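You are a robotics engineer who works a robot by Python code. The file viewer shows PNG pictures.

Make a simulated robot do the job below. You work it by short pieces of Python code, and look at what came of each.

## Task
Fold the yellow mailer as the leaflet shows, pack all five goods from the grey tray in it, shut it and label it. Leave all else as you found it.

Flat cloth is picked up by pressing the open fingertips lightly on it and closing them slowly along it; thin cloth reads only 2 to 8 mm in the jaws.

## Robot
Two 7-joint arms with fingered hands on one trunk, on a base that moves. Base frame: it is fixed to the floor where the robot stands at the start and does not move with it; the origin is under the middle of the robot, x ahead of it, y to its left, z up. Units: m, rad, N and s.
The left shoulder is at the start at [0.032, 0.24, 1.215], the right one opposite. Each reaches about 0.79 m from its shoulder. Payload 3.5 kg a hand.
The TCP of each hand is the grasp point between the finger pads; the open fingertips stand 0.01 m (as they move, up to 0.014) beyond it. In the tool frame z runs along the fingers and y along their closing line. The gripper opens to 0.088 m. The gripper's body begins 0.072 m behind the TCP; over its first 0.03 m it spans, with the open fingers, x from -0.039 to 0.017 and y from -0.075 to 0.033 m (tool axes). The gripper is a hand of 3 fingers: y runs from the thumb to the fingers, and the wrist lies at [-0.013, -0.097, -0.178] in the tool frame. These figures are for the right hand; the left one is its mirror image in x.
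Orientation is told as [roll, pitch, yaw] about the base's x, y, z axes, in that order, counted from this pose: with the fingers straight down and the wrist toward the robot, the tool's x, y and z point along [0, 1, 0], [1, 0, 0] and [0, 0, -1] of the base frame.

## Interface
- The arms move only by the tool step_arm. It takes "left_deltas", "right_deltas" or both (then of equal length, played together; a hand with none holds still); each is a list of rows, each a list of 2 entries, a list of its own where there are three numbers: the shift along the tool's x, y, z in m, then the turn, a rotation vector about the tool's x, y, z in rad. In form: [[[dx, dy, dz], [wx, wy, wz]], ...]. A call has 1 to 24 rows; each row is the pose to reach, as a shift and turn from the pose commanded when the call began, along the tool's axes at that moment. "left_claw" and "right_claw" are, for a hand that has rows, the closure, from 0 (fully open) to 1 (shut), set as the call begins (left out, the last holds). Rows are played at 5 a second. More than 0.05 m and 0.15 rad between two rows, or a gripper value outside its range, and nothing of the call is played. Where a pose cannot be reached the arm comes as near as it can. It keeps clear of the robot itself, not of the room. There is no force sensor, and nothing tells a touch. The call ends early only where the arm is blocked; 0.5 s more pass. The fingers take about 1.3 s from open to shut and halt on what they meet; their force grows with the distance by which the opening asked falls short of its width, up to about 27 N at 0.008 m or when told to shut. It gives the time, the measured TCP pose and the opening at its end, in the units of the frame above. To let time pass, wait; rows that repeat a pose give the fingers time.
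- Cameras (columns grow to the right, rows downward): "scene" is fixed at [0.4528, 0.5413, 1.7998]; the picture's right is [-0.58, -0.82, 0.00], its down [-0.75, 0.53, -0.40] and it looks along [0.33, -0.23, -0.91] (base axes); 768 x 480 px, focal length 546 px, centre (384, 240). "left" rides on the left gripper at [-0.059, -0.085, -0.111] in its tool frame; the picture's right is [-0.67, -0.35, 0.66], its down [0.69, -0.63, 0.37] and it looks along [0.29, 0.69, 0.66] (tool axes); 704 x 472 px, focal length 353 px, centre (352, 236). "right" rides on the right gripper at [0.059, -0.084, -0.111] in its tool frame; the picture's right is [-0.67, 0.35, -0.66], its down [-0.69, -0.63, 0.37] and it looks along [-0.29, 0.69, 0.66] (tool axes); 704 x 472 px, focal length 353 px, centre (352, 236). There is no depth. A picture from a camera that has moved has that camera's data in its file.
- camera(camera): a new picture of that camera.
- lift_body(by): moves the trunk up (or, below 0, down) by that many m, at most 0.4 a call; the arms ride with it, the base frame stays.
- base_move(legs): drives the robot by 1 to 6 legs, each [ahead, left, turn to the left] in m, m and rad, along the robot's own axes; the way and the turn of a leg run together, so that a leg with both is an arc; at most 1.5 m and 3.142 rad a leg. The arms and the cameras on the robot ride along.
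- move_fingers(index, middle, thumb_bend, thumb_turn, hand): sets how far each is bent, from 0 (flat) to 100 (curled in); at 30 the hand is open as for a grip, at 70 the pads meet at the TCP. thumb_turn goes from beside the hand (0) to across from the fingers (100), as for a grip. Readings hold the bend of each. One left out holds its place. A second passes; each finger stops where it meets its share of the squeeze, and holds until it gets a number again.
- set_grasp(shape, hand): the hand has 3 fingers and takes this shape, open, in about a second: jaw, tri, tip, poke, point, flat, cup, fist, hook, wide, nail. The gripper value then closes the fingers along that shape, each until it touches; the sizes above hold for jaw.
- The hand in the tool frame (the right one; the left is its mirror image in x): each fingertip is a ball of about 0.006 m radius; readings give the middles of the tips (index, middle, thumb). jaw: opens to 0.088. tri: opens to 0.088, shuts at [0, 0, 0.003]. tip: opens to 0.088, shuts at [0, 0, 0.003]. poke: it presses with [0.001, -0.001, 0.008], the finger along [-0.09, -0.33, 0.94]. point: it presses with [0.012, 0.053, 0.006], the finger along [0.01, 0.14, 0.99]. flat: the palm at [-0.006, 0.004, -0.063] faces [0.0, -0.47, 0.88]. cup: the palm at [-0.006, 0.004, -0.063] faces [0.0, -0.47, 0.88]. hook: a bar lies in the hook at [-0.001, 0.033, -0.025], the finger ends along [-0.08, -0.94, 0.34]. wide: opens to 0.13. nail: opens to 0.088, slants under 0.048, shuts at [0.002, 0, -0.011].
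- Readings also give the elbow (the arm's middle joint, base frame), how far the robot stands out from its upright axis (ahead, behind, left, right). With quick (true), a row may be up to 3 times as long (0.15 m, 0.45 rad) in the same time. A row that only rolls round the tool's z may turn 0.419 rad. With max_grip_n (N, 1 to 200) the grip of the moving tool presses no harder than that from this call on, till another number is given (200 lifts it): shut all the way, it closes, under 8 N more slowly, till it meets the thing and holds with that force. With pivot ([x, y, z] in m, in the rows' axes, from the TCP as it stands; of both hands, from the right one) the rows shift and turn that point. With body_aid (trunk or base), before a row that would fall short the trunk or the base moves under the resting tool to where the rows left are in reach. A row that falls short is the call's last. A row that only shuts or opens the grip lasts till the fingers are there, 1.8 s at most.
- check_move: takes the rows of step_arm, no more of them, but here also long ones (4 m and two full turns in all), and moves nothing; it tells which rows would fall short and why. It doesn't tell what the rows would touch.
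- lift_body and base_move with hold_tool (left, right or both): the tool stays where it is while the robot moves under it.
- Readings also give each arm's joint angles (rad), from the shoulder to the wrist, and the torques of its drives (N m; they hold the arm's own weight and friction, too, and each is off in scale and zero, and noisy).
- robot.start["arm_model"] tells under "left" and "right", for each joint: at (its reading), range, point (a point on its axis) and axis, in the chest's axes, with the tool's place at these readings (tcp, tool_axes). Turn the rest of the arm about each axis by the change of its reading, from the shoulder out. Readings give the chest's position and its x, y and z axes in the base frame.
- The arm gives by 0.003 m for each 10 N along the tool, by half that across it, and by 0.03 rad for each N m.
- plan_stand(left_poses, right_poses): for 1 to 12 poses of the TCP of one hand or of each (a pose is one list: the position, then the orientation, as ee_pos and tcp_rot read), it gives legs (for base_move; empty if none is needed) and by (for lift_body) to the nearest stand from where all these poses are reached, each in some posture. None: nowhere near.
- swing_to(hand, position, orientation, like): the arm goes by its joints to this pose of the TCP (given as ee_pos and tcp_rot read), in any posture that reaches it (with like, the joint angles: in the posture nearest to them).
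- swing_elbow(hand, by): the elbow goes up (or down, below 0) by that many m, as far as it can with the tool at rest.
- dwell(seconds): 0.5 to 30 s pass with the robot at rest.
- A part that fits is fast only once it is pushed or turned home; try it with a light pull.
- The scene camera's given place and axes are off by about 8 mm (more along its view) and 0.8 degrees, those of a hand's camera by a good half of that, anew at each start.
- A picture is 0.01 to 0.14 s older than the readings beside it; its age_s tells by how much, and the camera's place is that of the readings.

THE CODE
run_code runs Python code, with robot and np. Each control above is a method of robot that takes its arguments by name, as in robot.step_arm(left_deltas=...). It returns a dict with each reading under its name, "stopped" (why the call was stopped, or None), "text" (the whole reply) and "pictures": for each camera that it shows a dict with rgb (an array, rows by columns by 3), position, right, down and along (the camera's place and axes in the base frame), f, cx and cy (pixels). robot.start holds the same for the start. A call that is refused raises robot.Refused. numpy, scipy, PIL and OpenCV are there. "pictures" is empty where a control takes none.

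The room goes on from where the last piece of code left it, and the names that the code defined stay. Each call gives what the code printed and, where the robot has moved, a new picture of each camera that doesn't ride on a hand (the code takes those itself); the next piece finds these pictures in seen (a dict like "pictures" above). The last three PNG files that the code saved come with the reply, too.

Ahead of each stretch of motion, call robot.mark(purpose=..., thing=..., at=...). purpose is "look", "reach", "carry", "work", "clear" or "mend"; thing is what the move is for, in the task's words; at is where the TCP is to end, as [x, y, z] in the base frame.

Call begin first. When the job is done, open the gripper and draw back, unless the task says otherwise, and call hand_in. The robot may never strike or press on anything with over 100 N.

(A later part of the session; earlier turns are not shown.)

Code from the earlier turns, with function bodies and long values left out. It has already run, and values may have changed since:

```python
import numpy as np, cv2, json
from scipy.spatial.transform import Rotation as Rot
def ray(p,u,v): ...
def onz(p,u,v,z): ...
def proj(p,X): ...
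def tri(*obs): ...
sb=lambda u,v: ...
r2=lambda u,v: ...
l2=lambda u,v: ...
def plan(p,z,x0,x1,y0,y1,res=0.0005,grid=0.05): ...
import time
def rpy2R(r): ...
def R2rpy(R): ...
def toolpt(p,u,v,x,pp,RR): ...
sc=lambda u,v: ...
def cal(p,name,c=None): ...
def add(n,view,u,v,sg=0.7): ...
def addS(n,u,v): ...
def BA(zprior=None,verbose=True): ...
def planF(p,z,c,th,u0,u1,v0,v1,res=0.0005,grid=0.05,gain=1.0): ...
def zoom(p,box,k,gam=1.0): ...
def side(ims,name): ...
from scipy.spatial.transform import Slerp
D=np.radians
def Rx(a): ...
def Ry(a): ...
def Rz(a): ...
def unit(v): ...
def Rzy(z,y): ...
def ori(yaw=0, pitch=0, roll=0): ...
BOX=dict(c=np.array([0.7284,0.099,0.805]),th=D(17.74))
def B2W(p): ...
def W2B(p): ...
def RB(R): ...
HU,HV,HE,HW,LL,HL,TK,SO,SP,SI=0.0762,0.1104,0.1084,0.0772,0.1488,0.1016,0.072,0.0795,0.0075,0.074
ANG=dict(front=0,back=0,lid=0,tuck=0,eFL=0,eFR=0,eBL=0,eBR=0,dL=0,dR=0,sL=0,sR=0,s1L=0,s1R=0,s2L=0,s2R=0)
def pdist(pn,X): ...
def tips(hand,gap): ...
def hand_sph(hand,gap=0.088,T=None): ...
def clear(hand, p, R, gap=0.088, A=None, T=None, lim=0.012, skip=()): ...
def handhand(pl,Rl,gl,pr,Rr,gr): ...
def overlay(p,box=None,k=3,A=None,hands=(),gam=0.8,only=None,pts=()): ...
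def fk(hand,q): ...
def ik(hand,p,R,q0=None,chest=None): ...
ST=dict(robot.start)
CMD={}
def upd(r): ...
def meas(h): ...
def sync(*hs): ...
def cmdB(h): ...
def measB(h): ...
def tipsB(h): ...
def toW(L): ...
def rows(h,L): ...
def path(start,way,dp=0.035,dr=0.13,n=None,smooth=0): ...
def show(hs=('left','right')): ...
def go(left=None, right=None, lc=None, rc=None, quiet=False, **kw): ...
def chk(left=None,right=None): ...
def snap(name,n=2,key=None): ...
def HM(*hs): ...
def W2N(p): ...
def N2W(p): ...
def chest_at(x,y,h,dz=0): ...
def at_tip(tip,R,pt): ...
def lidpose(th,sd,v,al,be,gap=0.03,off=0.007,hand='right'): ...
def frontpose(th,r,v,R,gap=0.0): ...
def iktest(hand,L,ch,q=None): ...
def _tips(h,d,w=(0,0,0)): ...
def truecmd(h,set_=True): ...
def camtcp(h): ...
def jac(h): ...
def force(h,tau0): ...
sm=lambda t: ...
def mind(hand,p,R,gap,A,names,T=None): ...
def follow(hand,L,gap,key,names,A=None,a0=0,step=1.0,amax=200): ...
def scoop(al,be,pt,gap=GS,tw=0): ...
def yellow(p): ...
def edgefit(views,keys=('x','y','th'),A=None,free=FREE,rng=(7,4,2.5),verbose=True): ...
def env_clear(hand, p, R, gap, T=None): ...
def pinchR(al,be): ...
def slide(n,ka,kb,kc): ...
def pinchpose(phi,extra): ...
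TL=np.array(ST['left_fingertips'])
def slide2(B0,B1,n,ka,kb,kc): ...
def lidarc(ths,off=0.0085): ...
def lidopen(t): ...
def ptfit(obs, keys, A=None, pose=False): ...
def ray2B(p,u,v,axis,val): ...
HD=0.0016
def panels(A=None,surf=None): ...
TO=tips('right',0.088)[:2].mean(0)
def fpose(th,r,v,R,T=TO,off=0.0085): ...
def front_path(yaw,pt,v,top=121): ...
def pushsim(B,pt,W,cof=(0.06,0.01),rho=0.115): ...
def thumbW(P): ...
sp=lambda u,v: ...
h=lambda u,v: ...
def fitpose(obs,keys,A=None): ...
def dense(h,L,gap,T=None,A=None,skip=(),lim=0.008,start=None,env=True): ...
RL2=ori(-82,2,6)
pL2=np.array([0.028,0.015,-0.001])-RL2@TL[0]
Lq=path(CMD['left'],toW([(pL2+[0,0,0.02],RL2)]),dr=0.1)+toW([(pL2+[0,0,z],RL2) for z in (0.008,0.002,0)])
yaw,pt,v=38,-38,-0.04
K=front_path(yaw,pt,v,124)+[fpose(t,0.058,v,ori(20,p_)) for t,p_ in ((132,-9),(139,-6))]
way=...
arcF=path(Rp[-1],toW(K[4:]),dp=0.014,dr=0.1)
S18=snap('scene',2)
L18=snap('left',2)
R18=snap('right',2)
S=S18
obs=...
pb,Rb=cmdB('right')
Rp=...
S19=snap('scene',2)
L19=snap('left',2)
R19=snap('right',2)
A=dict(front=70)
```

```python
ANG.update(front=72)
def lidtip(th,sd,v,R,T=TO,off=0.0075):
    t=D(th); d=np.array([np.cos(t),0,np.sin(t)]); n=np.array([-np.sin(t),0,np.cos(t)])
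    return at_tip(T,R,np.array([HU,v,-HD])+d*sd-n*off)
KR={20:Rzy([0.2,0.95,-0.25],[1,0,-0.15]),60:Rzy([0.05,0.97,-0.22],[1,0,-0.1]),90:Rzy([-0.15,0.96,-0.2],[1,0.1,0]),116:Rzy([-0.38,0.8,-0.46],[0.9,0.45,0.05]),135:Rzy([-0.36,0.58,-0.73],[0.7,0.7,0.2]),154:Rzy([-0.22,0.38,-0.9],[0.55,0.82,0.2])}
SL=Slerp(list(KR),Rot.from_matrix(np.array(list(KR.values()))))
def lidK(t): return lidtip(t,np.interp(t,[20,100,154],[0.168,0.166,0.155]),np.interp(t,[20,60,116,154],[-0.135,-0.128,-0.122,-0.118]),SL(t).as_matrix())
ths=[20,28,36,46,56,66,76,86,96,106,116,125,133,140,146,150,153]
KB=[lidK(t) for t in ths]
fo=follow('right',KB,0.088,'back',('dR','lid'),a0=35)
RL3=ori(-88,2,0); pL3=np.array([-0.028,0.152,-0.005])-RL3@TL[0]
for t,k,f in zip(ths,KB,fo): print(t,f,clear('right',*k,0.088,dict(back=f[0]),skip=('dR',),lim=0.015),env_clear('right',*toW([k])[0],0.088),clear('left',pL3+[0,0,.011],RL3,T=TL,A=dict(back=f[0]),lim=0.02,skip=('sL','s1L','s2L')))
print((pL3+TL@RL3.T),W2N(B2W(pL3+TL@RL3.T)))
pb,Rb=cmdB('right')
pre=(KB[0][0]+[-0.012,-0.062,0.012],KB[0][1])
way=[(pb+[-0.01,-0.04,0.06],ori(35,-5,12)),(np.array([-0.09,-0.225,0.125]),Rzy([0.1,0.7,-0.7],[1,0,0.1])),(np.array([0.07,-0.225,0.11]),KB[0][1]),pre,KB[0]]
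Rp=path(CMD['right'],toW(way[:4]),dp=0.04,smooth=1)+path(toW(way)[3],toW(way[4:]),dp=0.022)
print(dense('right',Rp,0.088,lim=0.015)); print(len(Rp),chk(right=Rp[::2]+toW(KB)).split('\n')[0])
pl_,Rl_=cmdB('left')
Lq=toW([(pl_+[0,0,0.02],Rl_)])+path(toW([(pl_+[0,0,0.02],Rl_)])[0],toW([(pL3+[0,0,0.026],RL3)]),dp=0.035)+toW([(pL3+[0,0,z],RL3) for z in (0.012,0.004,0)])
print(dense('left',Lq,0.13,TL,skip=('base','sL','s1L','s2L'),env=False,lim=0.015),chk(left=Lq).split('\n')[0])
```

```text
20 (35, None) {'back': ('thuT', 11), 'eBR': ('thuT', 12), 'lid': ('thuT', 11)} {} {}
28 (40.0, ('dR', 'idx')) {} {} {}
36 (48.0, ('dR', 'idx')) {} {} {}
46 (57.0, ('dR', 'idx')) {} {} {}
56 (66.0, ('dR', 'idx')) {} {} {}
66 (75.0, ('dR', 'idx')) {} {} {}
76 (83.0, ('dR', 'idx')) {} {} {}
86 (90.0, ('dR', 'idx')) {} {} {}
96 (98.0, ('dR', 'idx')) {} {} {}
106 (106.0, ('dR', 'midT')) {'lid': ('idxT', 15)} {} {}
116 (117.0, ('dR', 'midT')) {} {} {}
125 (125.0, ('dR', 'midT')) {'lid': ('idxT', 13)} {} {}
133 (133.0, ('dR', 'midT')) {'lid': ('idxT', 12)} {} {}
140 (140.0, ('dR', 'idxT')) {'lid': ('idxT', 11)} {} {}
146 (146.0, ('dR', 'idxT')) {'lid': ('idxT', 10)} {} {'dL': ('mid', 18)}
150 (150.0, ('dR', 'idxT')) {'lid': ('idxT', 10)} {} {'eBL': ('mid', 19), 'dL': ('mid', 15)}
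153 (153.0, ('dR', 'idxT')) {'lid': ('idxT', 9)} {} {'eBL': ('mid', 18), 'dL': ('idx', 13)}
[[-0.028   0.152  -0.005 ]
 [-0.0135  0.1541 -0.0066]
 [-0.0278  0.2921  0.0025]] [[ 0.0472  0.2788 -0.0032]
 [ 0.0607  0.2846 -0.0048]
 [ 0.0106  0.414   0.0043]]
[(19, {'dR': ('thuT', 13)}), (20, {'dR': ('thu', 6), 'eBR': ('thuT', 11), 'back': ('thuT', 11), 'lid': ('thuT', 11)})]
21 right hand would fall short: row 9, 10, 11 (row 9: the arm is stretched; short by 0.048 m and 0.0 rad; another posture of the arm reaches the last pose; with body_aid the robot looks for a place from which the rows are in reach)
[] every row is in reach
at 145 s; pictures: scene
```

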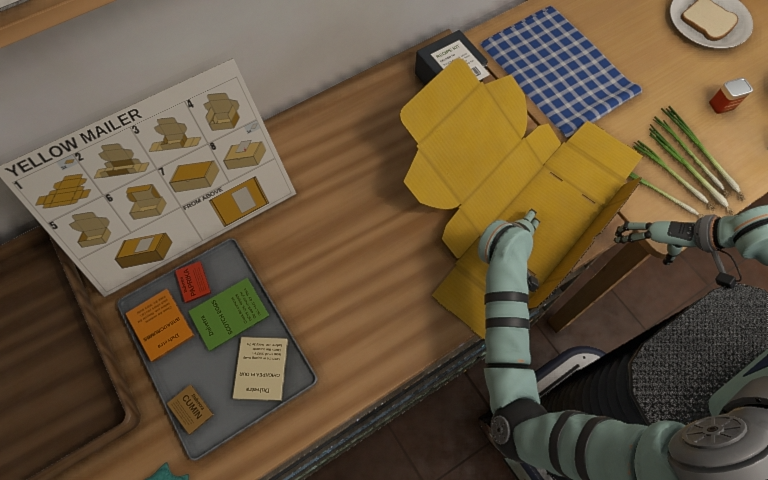

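```python
Rp=path(CMD['right'],toW(way[:2]+[(np.array([0.0,-0.225,0.118]),Rzy([0.17,0.87,-0.45],[1,0,-0.05]))]),dp=0.04,smooth=1)
print(dense('right',Rp,0.088,lim=0.015),chk(Lq,Rp).split('\n')[0])
robot.mark(purpose='reach',thing="yellow mailer: lid's right flap, to fold the back wall deeper",at=B2W(KB[0][0]).tolist())
go(Lq,Rp); print(ST['left_joint torques'])
r=upd(robot.lift_body(by=-0.1,hold_tool='both')); print(r['stopped'],ST['chest position'],ST['chest axes'],ST['left_elbow'],ST['right_elbow'],ST['stands out'])
truecmd('left');truecmd('right'); show(); print(ST['left_joint torques'])
S20=snap('scene',2);L20=snap('left',2)
overlay(S20,(390,40,738,380),4).save('a.png'); overlay(L20,None,2).save('b.png')
```

```text
[] every row is in reach
t 150.2 ["left joints allow a turn about the tool's z of: [4.014, -1.745]", "right joints allow a turn about the tool's z of: [2.443, -1.222]"]
left B [-0.0249  0.2211 -0.008 ] err mm [ 0.7 -1.6  5.1] deg [-2.1 -0.8 -0.3] gap 0.1292 bend [13.0, 14.0, 0.0, 100.0] q [ 0.19  0.65 -0.36  1.82  1.54 -1.43 -0.47]
right B [ 0.003  -0.2242  0.1183] err mm [2.8 1.4 0.3] deg [0.  0.  0.2] gap 0.0814 bend [30.0, 30.0, 35.0, 97.0] q [ 0.32  0.48  0.1   1.46  1.89 -1.3   0.44]
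[2.71, 4.06, -0.33, -0.62, -1.34, -0.92, -0.02]
None [0.2264, 0.0206, 1.1134] [[0.9829, -0.0285, -0.1821], [0.0291, 0.9996, 0.0007], [0.182, -0.006, 0.9833]] [0.3504, 0.475, 0.9061] [0.3479, -0.4061, 0.8836] [0.58, 0.249, 0.534, 0.491]
left cmd fix mm [-0.4 -1.6 -0.3] deg [-0.01 -0.04 -0.06]
right cmd fix mm [3.1 0.5 1.4] deg [-0.08  0.    0.02]
left B [-0.025   0.2205 -0.0061] err mm [ 1.1 -0.7  7.3] deg [-1.8 -0.7 -0.3] gap 0.1299 bend [13.0, 15.0, 0.0, 100.0] q [ 0.29  0.85 -0.25  2.18  1.71 -1.58 -0.1 ]
right B [ 0.0035 -0.226   0.1193] err mm [ 0.6 -0.7 -0.1] deg [-0.1 -0.2  0.1] gap 0.0814 bend [30.0, 30.0, 35.0, 97.0] q [ 0.37  0.67  0.16  1.82  1.9  -1.31  0.82]
[2.13, 6.93, 0.51, -1.12, -1.52, -1.78, 0.02]
at 161 s; pictures: scene, a.png, b.png
```

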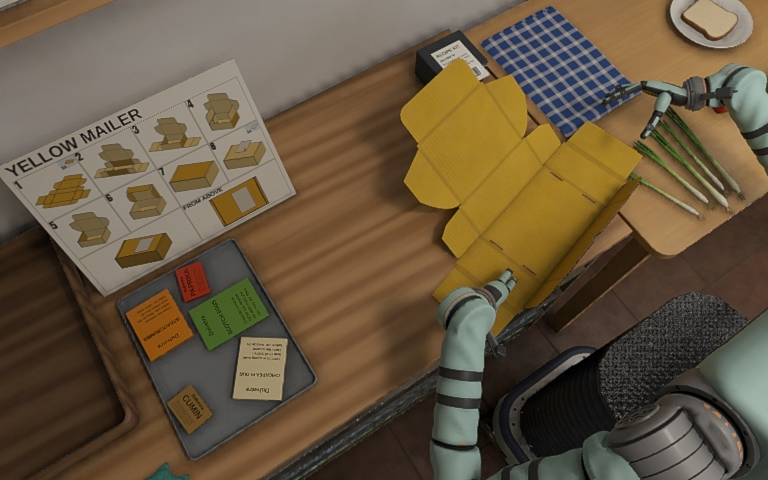

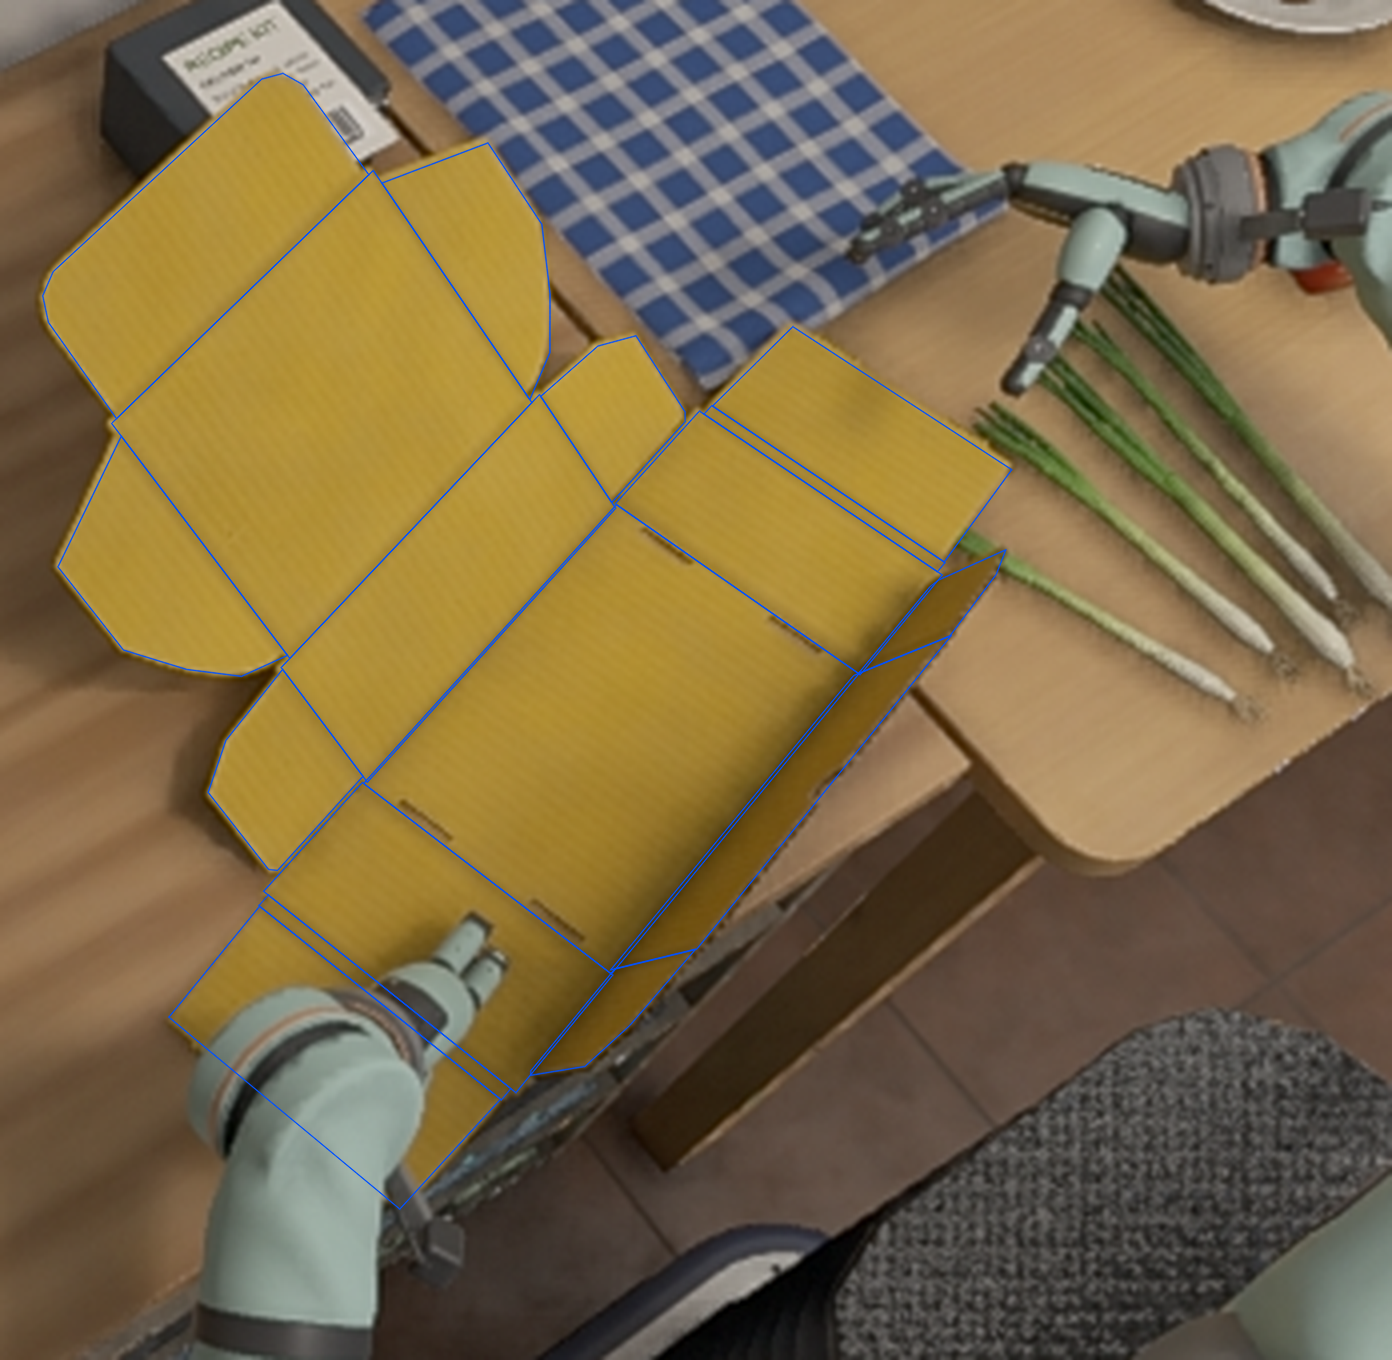

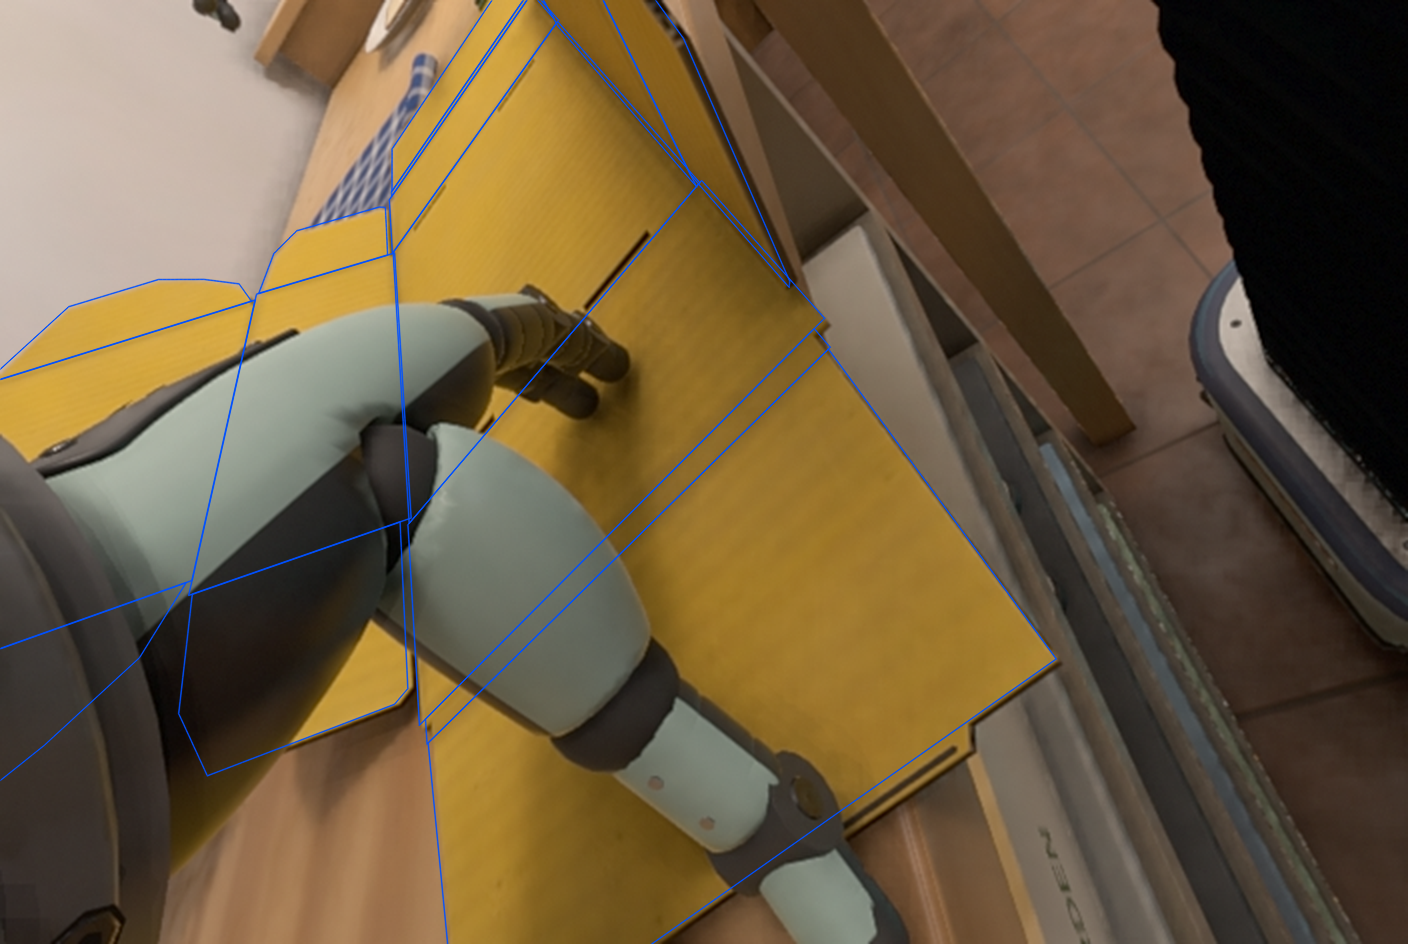

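```python
K0=lidK(23); pre=(K0[0]+[-0.014,-0.058,0.012],K0[1])
Rp=path(CMD['right'],toW([pre]),dp=0.04)+path(toW([pre])[0],toW([K0]),dp=0.022)
print(dense('right',Rp,0.088,lim=0.015))
arc1=path(Rp[-1],toW(KB[1:10]),dp=0.028,dr=0.12); arc2=path(arc1[-1],toW(KB[10:]),dp=0.018,dr=0.12)
t=chk(right=Rp[::2]+toW(KB[1:])).split('\n')[0]; print(t)
assert t.startswith('every')
go(right=Rp,quiet=True)
robot.mark(purpose='work',thing='yellow mailer: fold the back wall deeper',at=arc2[-1][0].tolist())
go(right=arc1); print(ST['right_elbow'])
S21=snap('scene',2);R21=snap('right',2);L21=snap('left',2); A=dict(back=102,lid=4,dR=5)
overlay(S21,(390,40,738,380),4,A=A).save('a.png'); overlay(R21,None,2,A=A).save('b.png'); overlay(L21,None,2,A=A).save('c.png')
```

```text
[(6, {'dR': ('idx', 10)}), (7, {'dR': ('idx', 3)})]
every row is in reach
t 169.0 ["right joints allow a turn about the tool's z of: [1.92, -0.873]"]
right B [-0.0106 -0.1432  0.159 ] err mm [-1.8 -1.8 -1.3] deg [ 0.2  0.1 -0.2] gap 0.0798 bend [32.0, 30.0, 35.0, 97.0] q [ 0.62  0.66 -0.02  1.67  2.37 -1.64  0.8 ]
[0.4206, -0.3858, 0.9045]
at 173 s; pictures: scene, a.png, b.png, c.png
```

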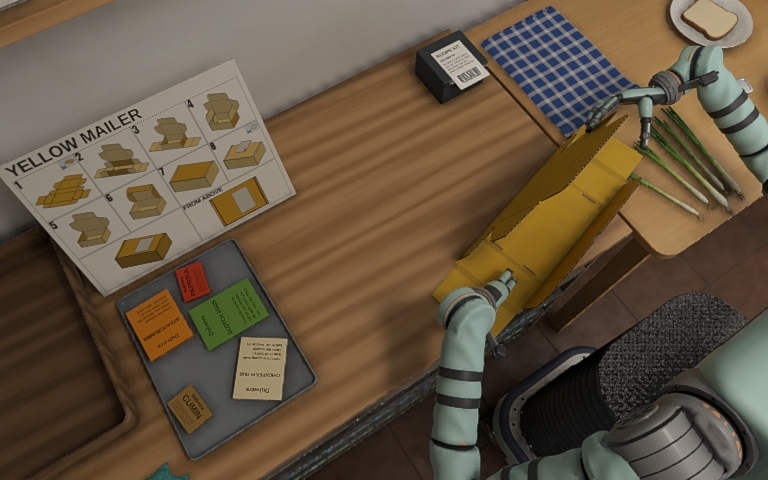

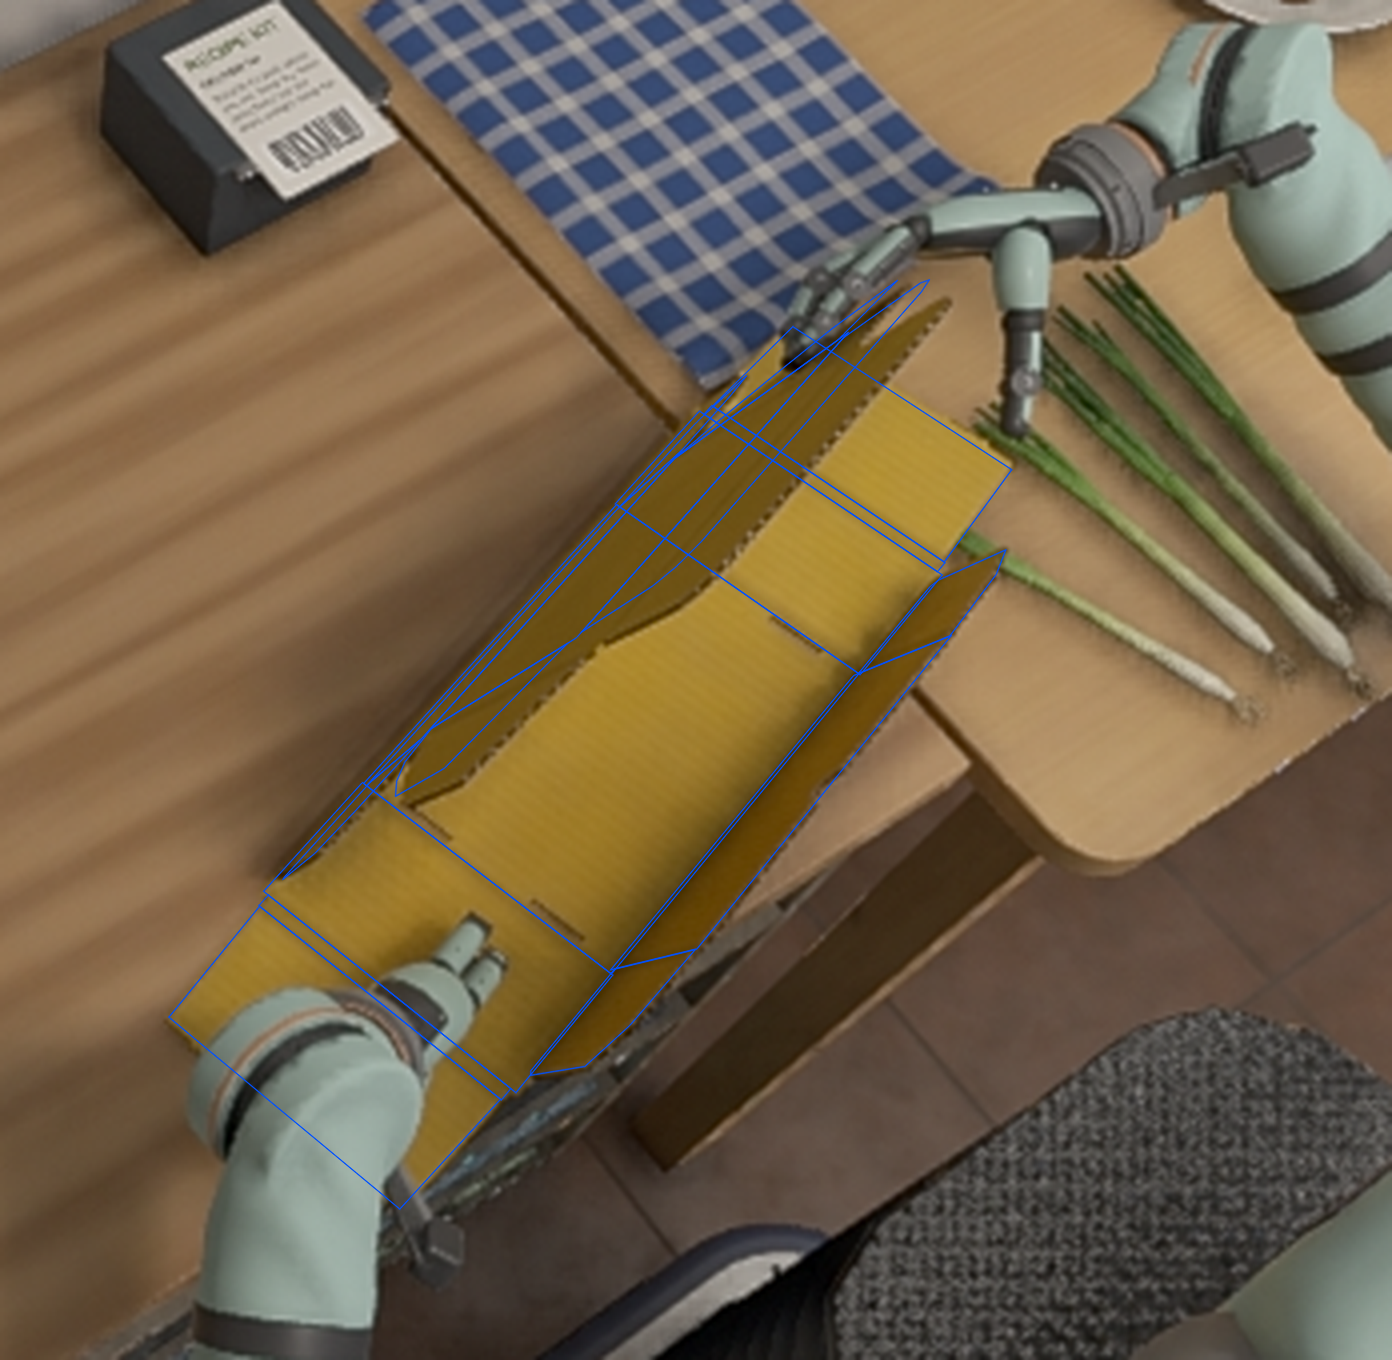

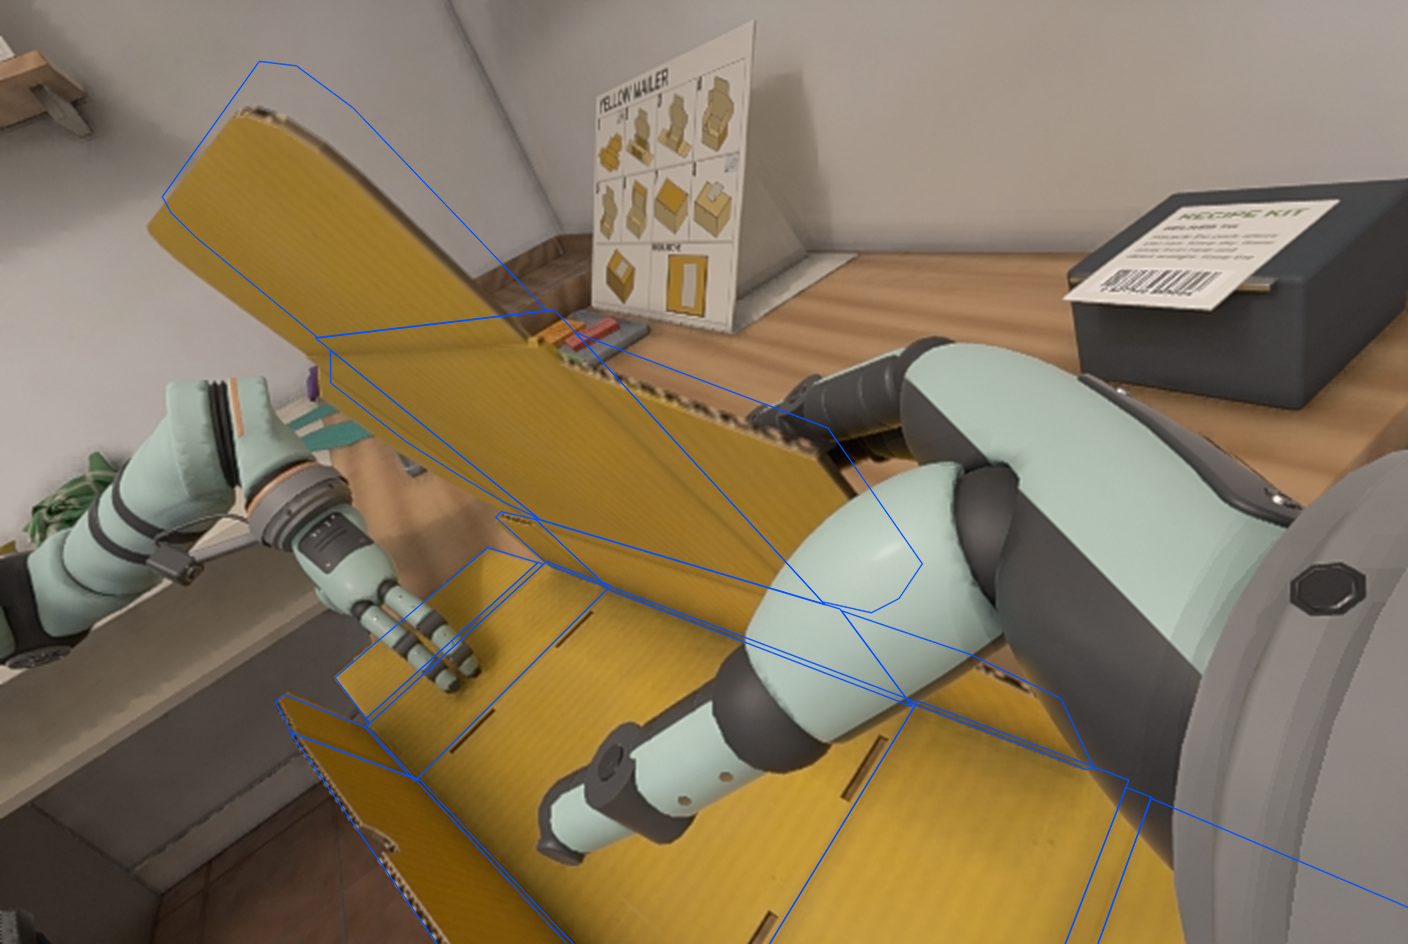

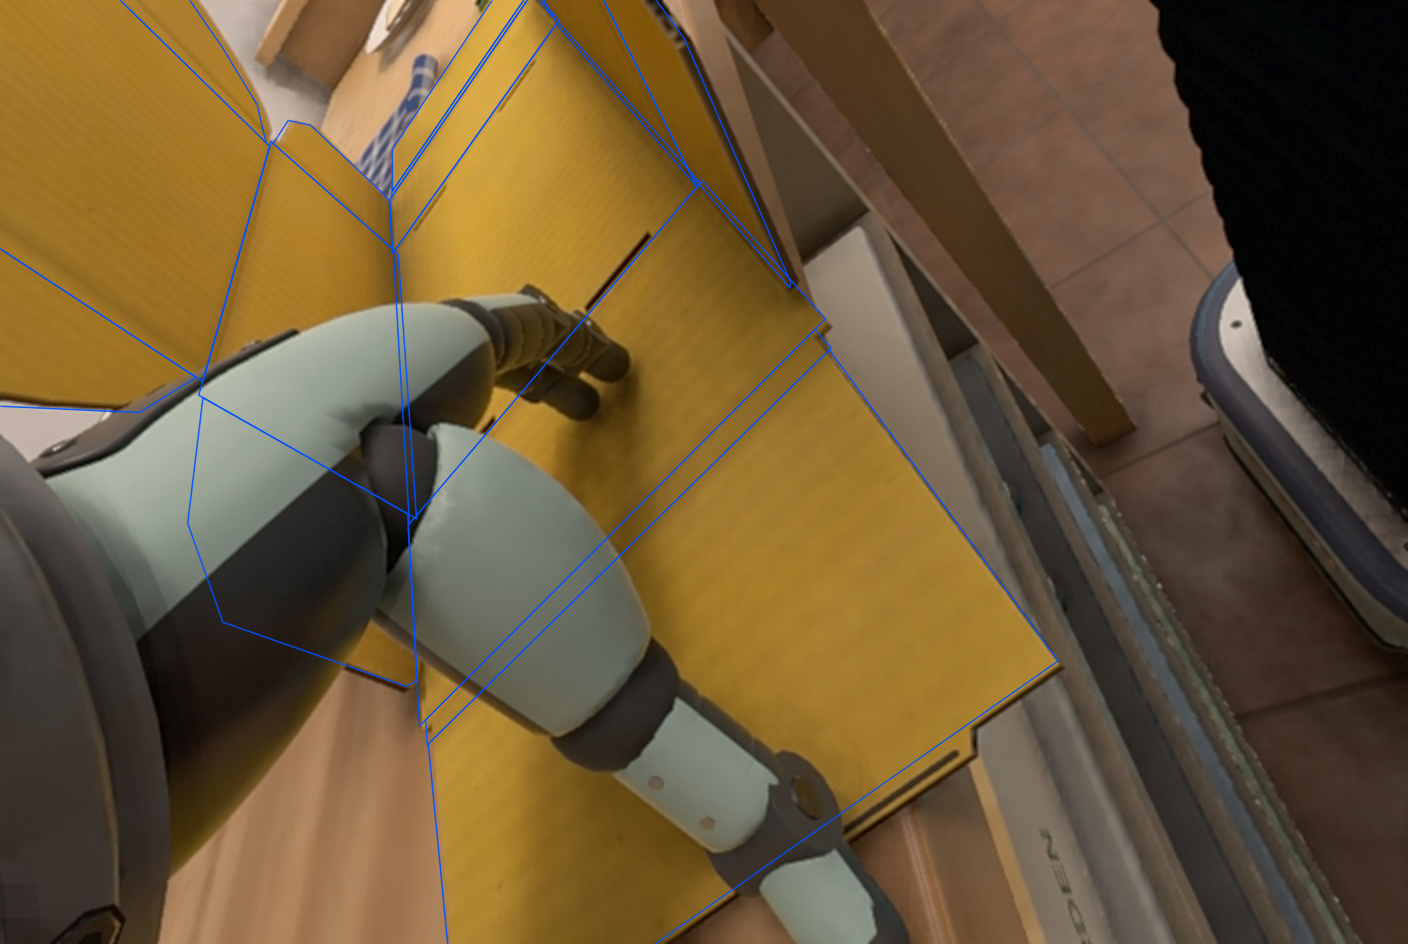

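```python
s=open('lib.py').read()
import inspect
print(ANG, BOX)
for k in ST:
    if k not in('arm_model','text','pictures'): print(k, ST[k])
print(len(arc2)); 
for p,R in arc2: print(np.round(W2B(p),4))
print('KB',KB,'TO',TO,'TL',TL)
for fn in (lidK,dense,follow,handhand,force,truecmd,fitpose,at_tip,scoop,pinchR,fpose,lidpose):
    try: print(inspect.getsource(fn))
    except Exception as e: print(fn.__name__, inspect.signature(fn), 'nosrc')
```

```text
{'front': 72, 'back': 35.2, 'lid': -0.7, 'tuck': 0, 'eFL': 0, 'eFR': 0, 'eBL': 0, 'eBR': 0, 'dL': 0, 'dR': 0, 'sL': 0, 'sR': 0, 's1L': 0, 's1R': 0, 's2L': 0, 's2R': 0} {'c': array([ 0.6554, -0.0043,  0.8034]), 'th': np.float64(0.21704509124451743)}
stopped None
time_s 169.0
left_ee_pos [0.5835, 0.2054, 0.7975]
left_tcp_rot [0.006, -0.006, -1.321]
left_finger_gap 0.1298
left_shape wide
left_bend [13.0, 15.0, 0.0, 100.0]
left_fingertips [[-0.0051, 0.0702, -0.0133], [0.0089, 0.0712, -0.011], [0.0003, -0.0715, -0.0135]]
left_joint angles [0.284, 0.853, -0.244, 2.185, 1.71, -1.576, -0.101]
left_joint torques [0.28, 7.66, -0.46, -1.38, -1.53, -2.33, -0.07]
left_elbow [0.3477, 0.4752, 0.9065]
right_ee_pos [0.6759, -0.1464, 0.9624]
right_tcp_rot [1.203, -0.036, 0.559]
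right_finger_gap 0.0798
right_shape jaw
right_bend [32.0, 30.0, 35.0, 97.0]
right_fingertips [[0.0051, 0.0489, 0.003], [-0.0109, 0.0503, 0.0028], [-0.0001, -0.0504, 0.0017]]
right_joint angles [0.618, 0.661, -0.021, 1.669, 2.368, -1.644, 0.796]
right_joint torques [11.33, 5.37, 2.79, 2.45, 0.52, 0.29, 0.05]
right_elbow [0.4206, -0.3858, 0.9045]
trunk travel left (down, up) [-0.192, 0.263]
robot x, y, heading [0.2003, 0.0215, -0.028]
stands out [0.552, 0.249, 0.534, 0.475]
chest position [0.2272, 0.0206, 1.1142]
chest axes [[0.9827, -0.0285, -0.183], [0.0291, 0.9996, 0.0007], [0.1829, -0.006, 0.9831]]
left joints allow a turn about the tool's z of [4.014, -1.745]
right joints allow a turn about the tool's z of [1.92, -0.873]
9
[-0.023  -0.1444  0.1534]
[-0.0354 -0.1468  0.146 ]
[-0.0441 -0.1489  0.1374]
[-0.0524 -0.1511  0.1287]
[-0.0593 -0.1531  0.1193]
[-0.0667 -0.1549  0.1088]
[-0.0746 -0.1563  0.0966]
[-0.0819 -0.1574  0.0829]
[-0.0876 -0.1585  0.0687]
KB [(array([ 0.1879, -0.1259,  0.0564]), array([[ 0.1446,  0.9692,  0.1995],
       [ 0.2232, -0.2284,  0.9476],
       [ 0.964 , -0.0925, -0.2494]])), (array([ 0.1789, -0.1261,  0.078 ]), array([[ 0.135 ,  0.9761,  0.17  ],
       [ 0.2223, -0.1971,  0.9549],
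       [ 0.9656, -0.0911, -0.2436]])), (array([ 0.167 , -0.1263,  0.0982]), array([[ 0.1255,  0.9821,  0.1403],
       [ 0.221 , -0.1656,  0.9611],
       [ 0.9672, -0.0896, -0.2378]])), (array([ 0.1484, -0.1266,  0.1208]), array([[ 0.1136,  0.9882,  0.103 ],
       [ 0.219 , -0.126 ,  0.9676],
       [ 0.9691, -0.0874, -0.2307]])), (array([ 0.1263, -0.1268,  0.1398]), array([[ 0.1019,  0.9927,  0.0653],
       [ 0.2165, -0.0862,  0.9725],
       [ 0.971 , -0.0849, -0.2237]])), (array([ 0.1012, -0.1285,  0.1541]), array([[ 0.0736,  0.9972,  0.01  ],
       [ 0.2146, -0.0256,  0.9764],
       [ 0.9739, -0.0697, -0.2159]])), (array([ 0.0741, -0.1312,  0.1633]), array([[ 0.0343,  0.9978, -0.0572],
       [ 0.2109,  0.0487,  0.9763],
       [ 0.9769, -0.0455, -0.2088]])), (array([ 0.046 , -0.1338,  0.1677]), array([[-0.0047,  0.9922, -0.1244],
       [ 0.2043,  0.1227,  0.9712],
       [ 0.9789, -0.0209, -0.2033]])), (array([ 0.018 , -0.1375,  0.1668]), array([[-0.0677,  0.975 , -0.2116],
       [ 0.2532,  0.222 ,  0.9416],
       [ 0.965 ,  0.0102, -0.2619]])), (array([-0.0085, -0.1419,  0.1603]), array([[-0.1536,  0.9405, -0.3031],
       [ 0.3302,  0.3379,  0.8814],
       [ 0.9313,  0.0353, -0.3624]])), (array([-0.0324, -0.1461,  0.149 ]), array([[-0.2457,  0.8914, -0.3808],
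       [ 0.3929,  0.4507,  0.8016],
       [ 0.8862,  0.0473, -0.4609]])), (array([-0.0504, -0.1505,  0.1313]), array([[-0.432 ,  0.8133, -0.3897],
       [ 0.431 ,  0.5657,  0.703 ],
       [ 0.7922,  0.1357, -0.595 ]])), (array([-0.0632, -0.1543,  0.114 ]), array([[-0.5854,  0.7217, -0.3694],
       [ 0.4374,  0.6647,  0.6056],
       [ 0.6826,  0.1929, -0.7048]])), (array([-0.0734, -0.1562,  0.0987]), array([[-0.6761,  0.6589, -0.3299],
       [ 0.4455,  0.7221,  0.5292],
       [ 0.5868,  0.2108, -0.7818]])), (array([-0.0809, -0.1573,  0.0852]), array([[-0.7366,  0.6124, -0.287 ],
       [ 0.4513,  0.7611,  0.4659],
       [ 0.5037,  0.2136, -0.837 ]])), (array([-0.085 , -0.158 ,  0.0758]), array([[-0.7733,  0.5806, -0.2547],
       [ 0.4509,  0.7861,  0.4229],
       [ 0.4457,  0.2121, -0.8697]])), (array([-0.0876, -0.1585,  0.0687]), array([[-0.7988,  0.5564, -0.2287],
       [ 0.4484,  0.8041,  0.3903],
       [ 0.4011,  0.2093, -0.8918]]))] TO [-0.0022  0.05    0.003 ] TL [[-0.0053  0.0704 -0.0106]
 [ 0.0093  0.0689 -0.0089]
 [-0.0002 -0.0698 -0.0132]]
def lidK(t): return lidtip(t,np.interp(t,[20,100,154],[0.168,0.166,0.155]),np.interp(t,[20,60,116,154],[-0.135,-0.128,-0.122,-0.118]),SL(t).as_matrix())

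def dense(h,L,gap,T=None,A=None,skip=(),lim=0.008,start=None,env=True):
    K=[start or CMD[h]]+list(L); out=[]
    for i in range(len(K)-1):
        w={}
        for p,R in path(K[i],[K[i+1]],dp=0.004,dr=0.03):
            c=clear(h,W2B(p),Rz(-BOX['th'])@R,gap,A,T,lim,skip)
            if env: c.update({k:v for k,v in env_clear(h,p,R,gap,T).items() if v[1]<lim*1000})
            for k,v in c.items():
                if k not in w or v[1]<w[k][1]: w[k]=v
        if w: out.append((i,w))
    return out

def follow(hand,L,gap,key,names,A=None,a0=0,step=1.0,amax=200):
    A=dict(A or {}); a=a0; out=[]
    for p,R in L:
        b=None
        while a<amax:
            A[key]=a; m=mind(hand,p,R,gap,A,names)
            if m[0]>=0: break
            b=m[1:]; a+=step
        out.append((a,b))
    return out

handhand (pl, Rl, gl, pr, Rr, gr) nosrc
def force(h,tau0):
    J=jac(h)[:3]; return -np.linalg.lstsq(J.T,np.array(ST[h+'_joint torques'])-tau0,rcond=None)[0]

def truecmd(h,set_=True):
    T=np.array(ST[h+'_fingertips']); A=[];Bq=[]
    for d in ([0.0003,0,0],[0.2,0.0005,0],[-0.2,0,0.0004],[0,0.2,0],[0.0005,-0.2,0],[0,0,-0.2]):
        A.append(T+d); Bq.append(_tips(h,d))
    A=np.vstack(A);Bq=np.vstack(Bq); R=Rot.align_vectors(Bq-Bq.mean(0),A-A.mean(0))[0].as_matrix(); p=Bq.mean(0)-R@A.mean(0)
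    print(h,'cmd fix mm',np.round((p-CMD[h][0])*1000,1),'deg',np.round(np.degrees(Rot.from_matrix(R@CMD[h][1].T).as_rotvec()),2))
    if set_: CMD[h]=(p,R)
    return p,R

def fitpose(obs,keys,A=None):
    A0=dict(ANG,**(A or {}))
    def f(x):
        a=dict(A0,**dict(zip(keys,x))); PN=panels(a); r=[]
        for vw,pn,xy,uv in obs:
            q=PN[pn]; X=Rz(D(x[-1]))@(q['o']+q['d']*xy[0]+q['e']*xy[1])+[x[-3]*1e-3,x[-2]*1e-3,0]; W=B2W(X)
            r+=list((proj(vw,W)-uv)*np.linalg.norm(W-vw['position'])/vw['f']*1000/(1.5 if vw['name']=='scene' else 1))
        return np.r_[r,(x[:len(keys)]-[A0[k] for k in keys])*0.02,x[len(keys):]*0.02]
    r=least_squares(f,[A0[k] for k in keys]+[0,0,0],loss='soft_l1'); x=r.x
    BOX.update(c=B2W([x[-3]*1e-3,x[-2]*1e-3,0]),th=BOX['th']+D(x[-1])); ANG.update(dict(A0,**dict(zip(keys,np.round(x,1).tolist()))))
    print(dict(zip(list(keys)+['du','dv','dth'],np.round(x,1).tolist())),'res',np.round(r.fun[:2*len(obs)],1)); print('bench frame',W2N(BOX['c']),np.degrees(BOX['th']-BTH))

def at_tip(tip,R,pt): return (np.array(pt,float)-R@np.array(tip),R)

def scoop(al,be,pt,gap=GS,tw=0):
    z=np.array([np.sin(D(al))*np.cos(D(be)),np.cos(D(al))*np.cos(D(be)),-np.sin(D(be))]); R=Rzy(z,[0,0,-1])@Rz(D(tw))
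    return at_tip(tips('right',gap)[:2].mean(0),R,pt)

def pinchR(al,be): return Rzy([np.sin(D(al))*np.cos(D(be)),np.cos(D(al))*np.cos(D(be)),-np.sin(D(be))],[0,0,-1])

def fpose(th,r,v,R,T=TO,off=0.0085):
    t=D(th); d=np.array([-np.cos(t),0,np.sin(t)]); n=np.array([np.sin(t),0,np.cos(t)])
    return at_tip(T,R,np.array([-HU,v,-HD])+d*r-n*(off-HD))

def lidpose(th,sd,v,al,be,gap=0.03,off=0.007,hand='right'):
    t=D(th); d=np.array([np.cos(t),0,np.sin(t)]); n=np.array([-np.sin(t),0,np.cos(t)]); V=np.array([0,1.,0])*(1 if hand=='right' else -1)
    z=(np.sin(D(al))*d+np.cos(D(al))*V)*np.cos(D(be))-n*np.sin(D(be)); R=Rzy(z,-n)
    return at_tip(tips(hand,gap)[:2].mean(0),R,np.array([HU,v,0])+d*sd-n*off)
at 173 s; pictures: none, as the robot has not moved
```

```python
ps=snap('scene'); pr=snap('right'); pl=snap('left')
A=dict(back=104)
overlay(ps,k=2,A=A,hands=HM()).save('a.png'); overlay(pr,k=2,A=A).save('b.png'); overlay(pl,k=2,A=A).save('c.png')
print(chk(right=arc2))
```

```text
every row is in reach
right fingertips at the last pose, as now bent (base frame): [[0.617, -0.131, 0.882], [0.629, -0.133, 0.875], [0.585, -0.222, 0.86]]
at 181 s; pictures: scene, a.png, b.png, c.png
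```

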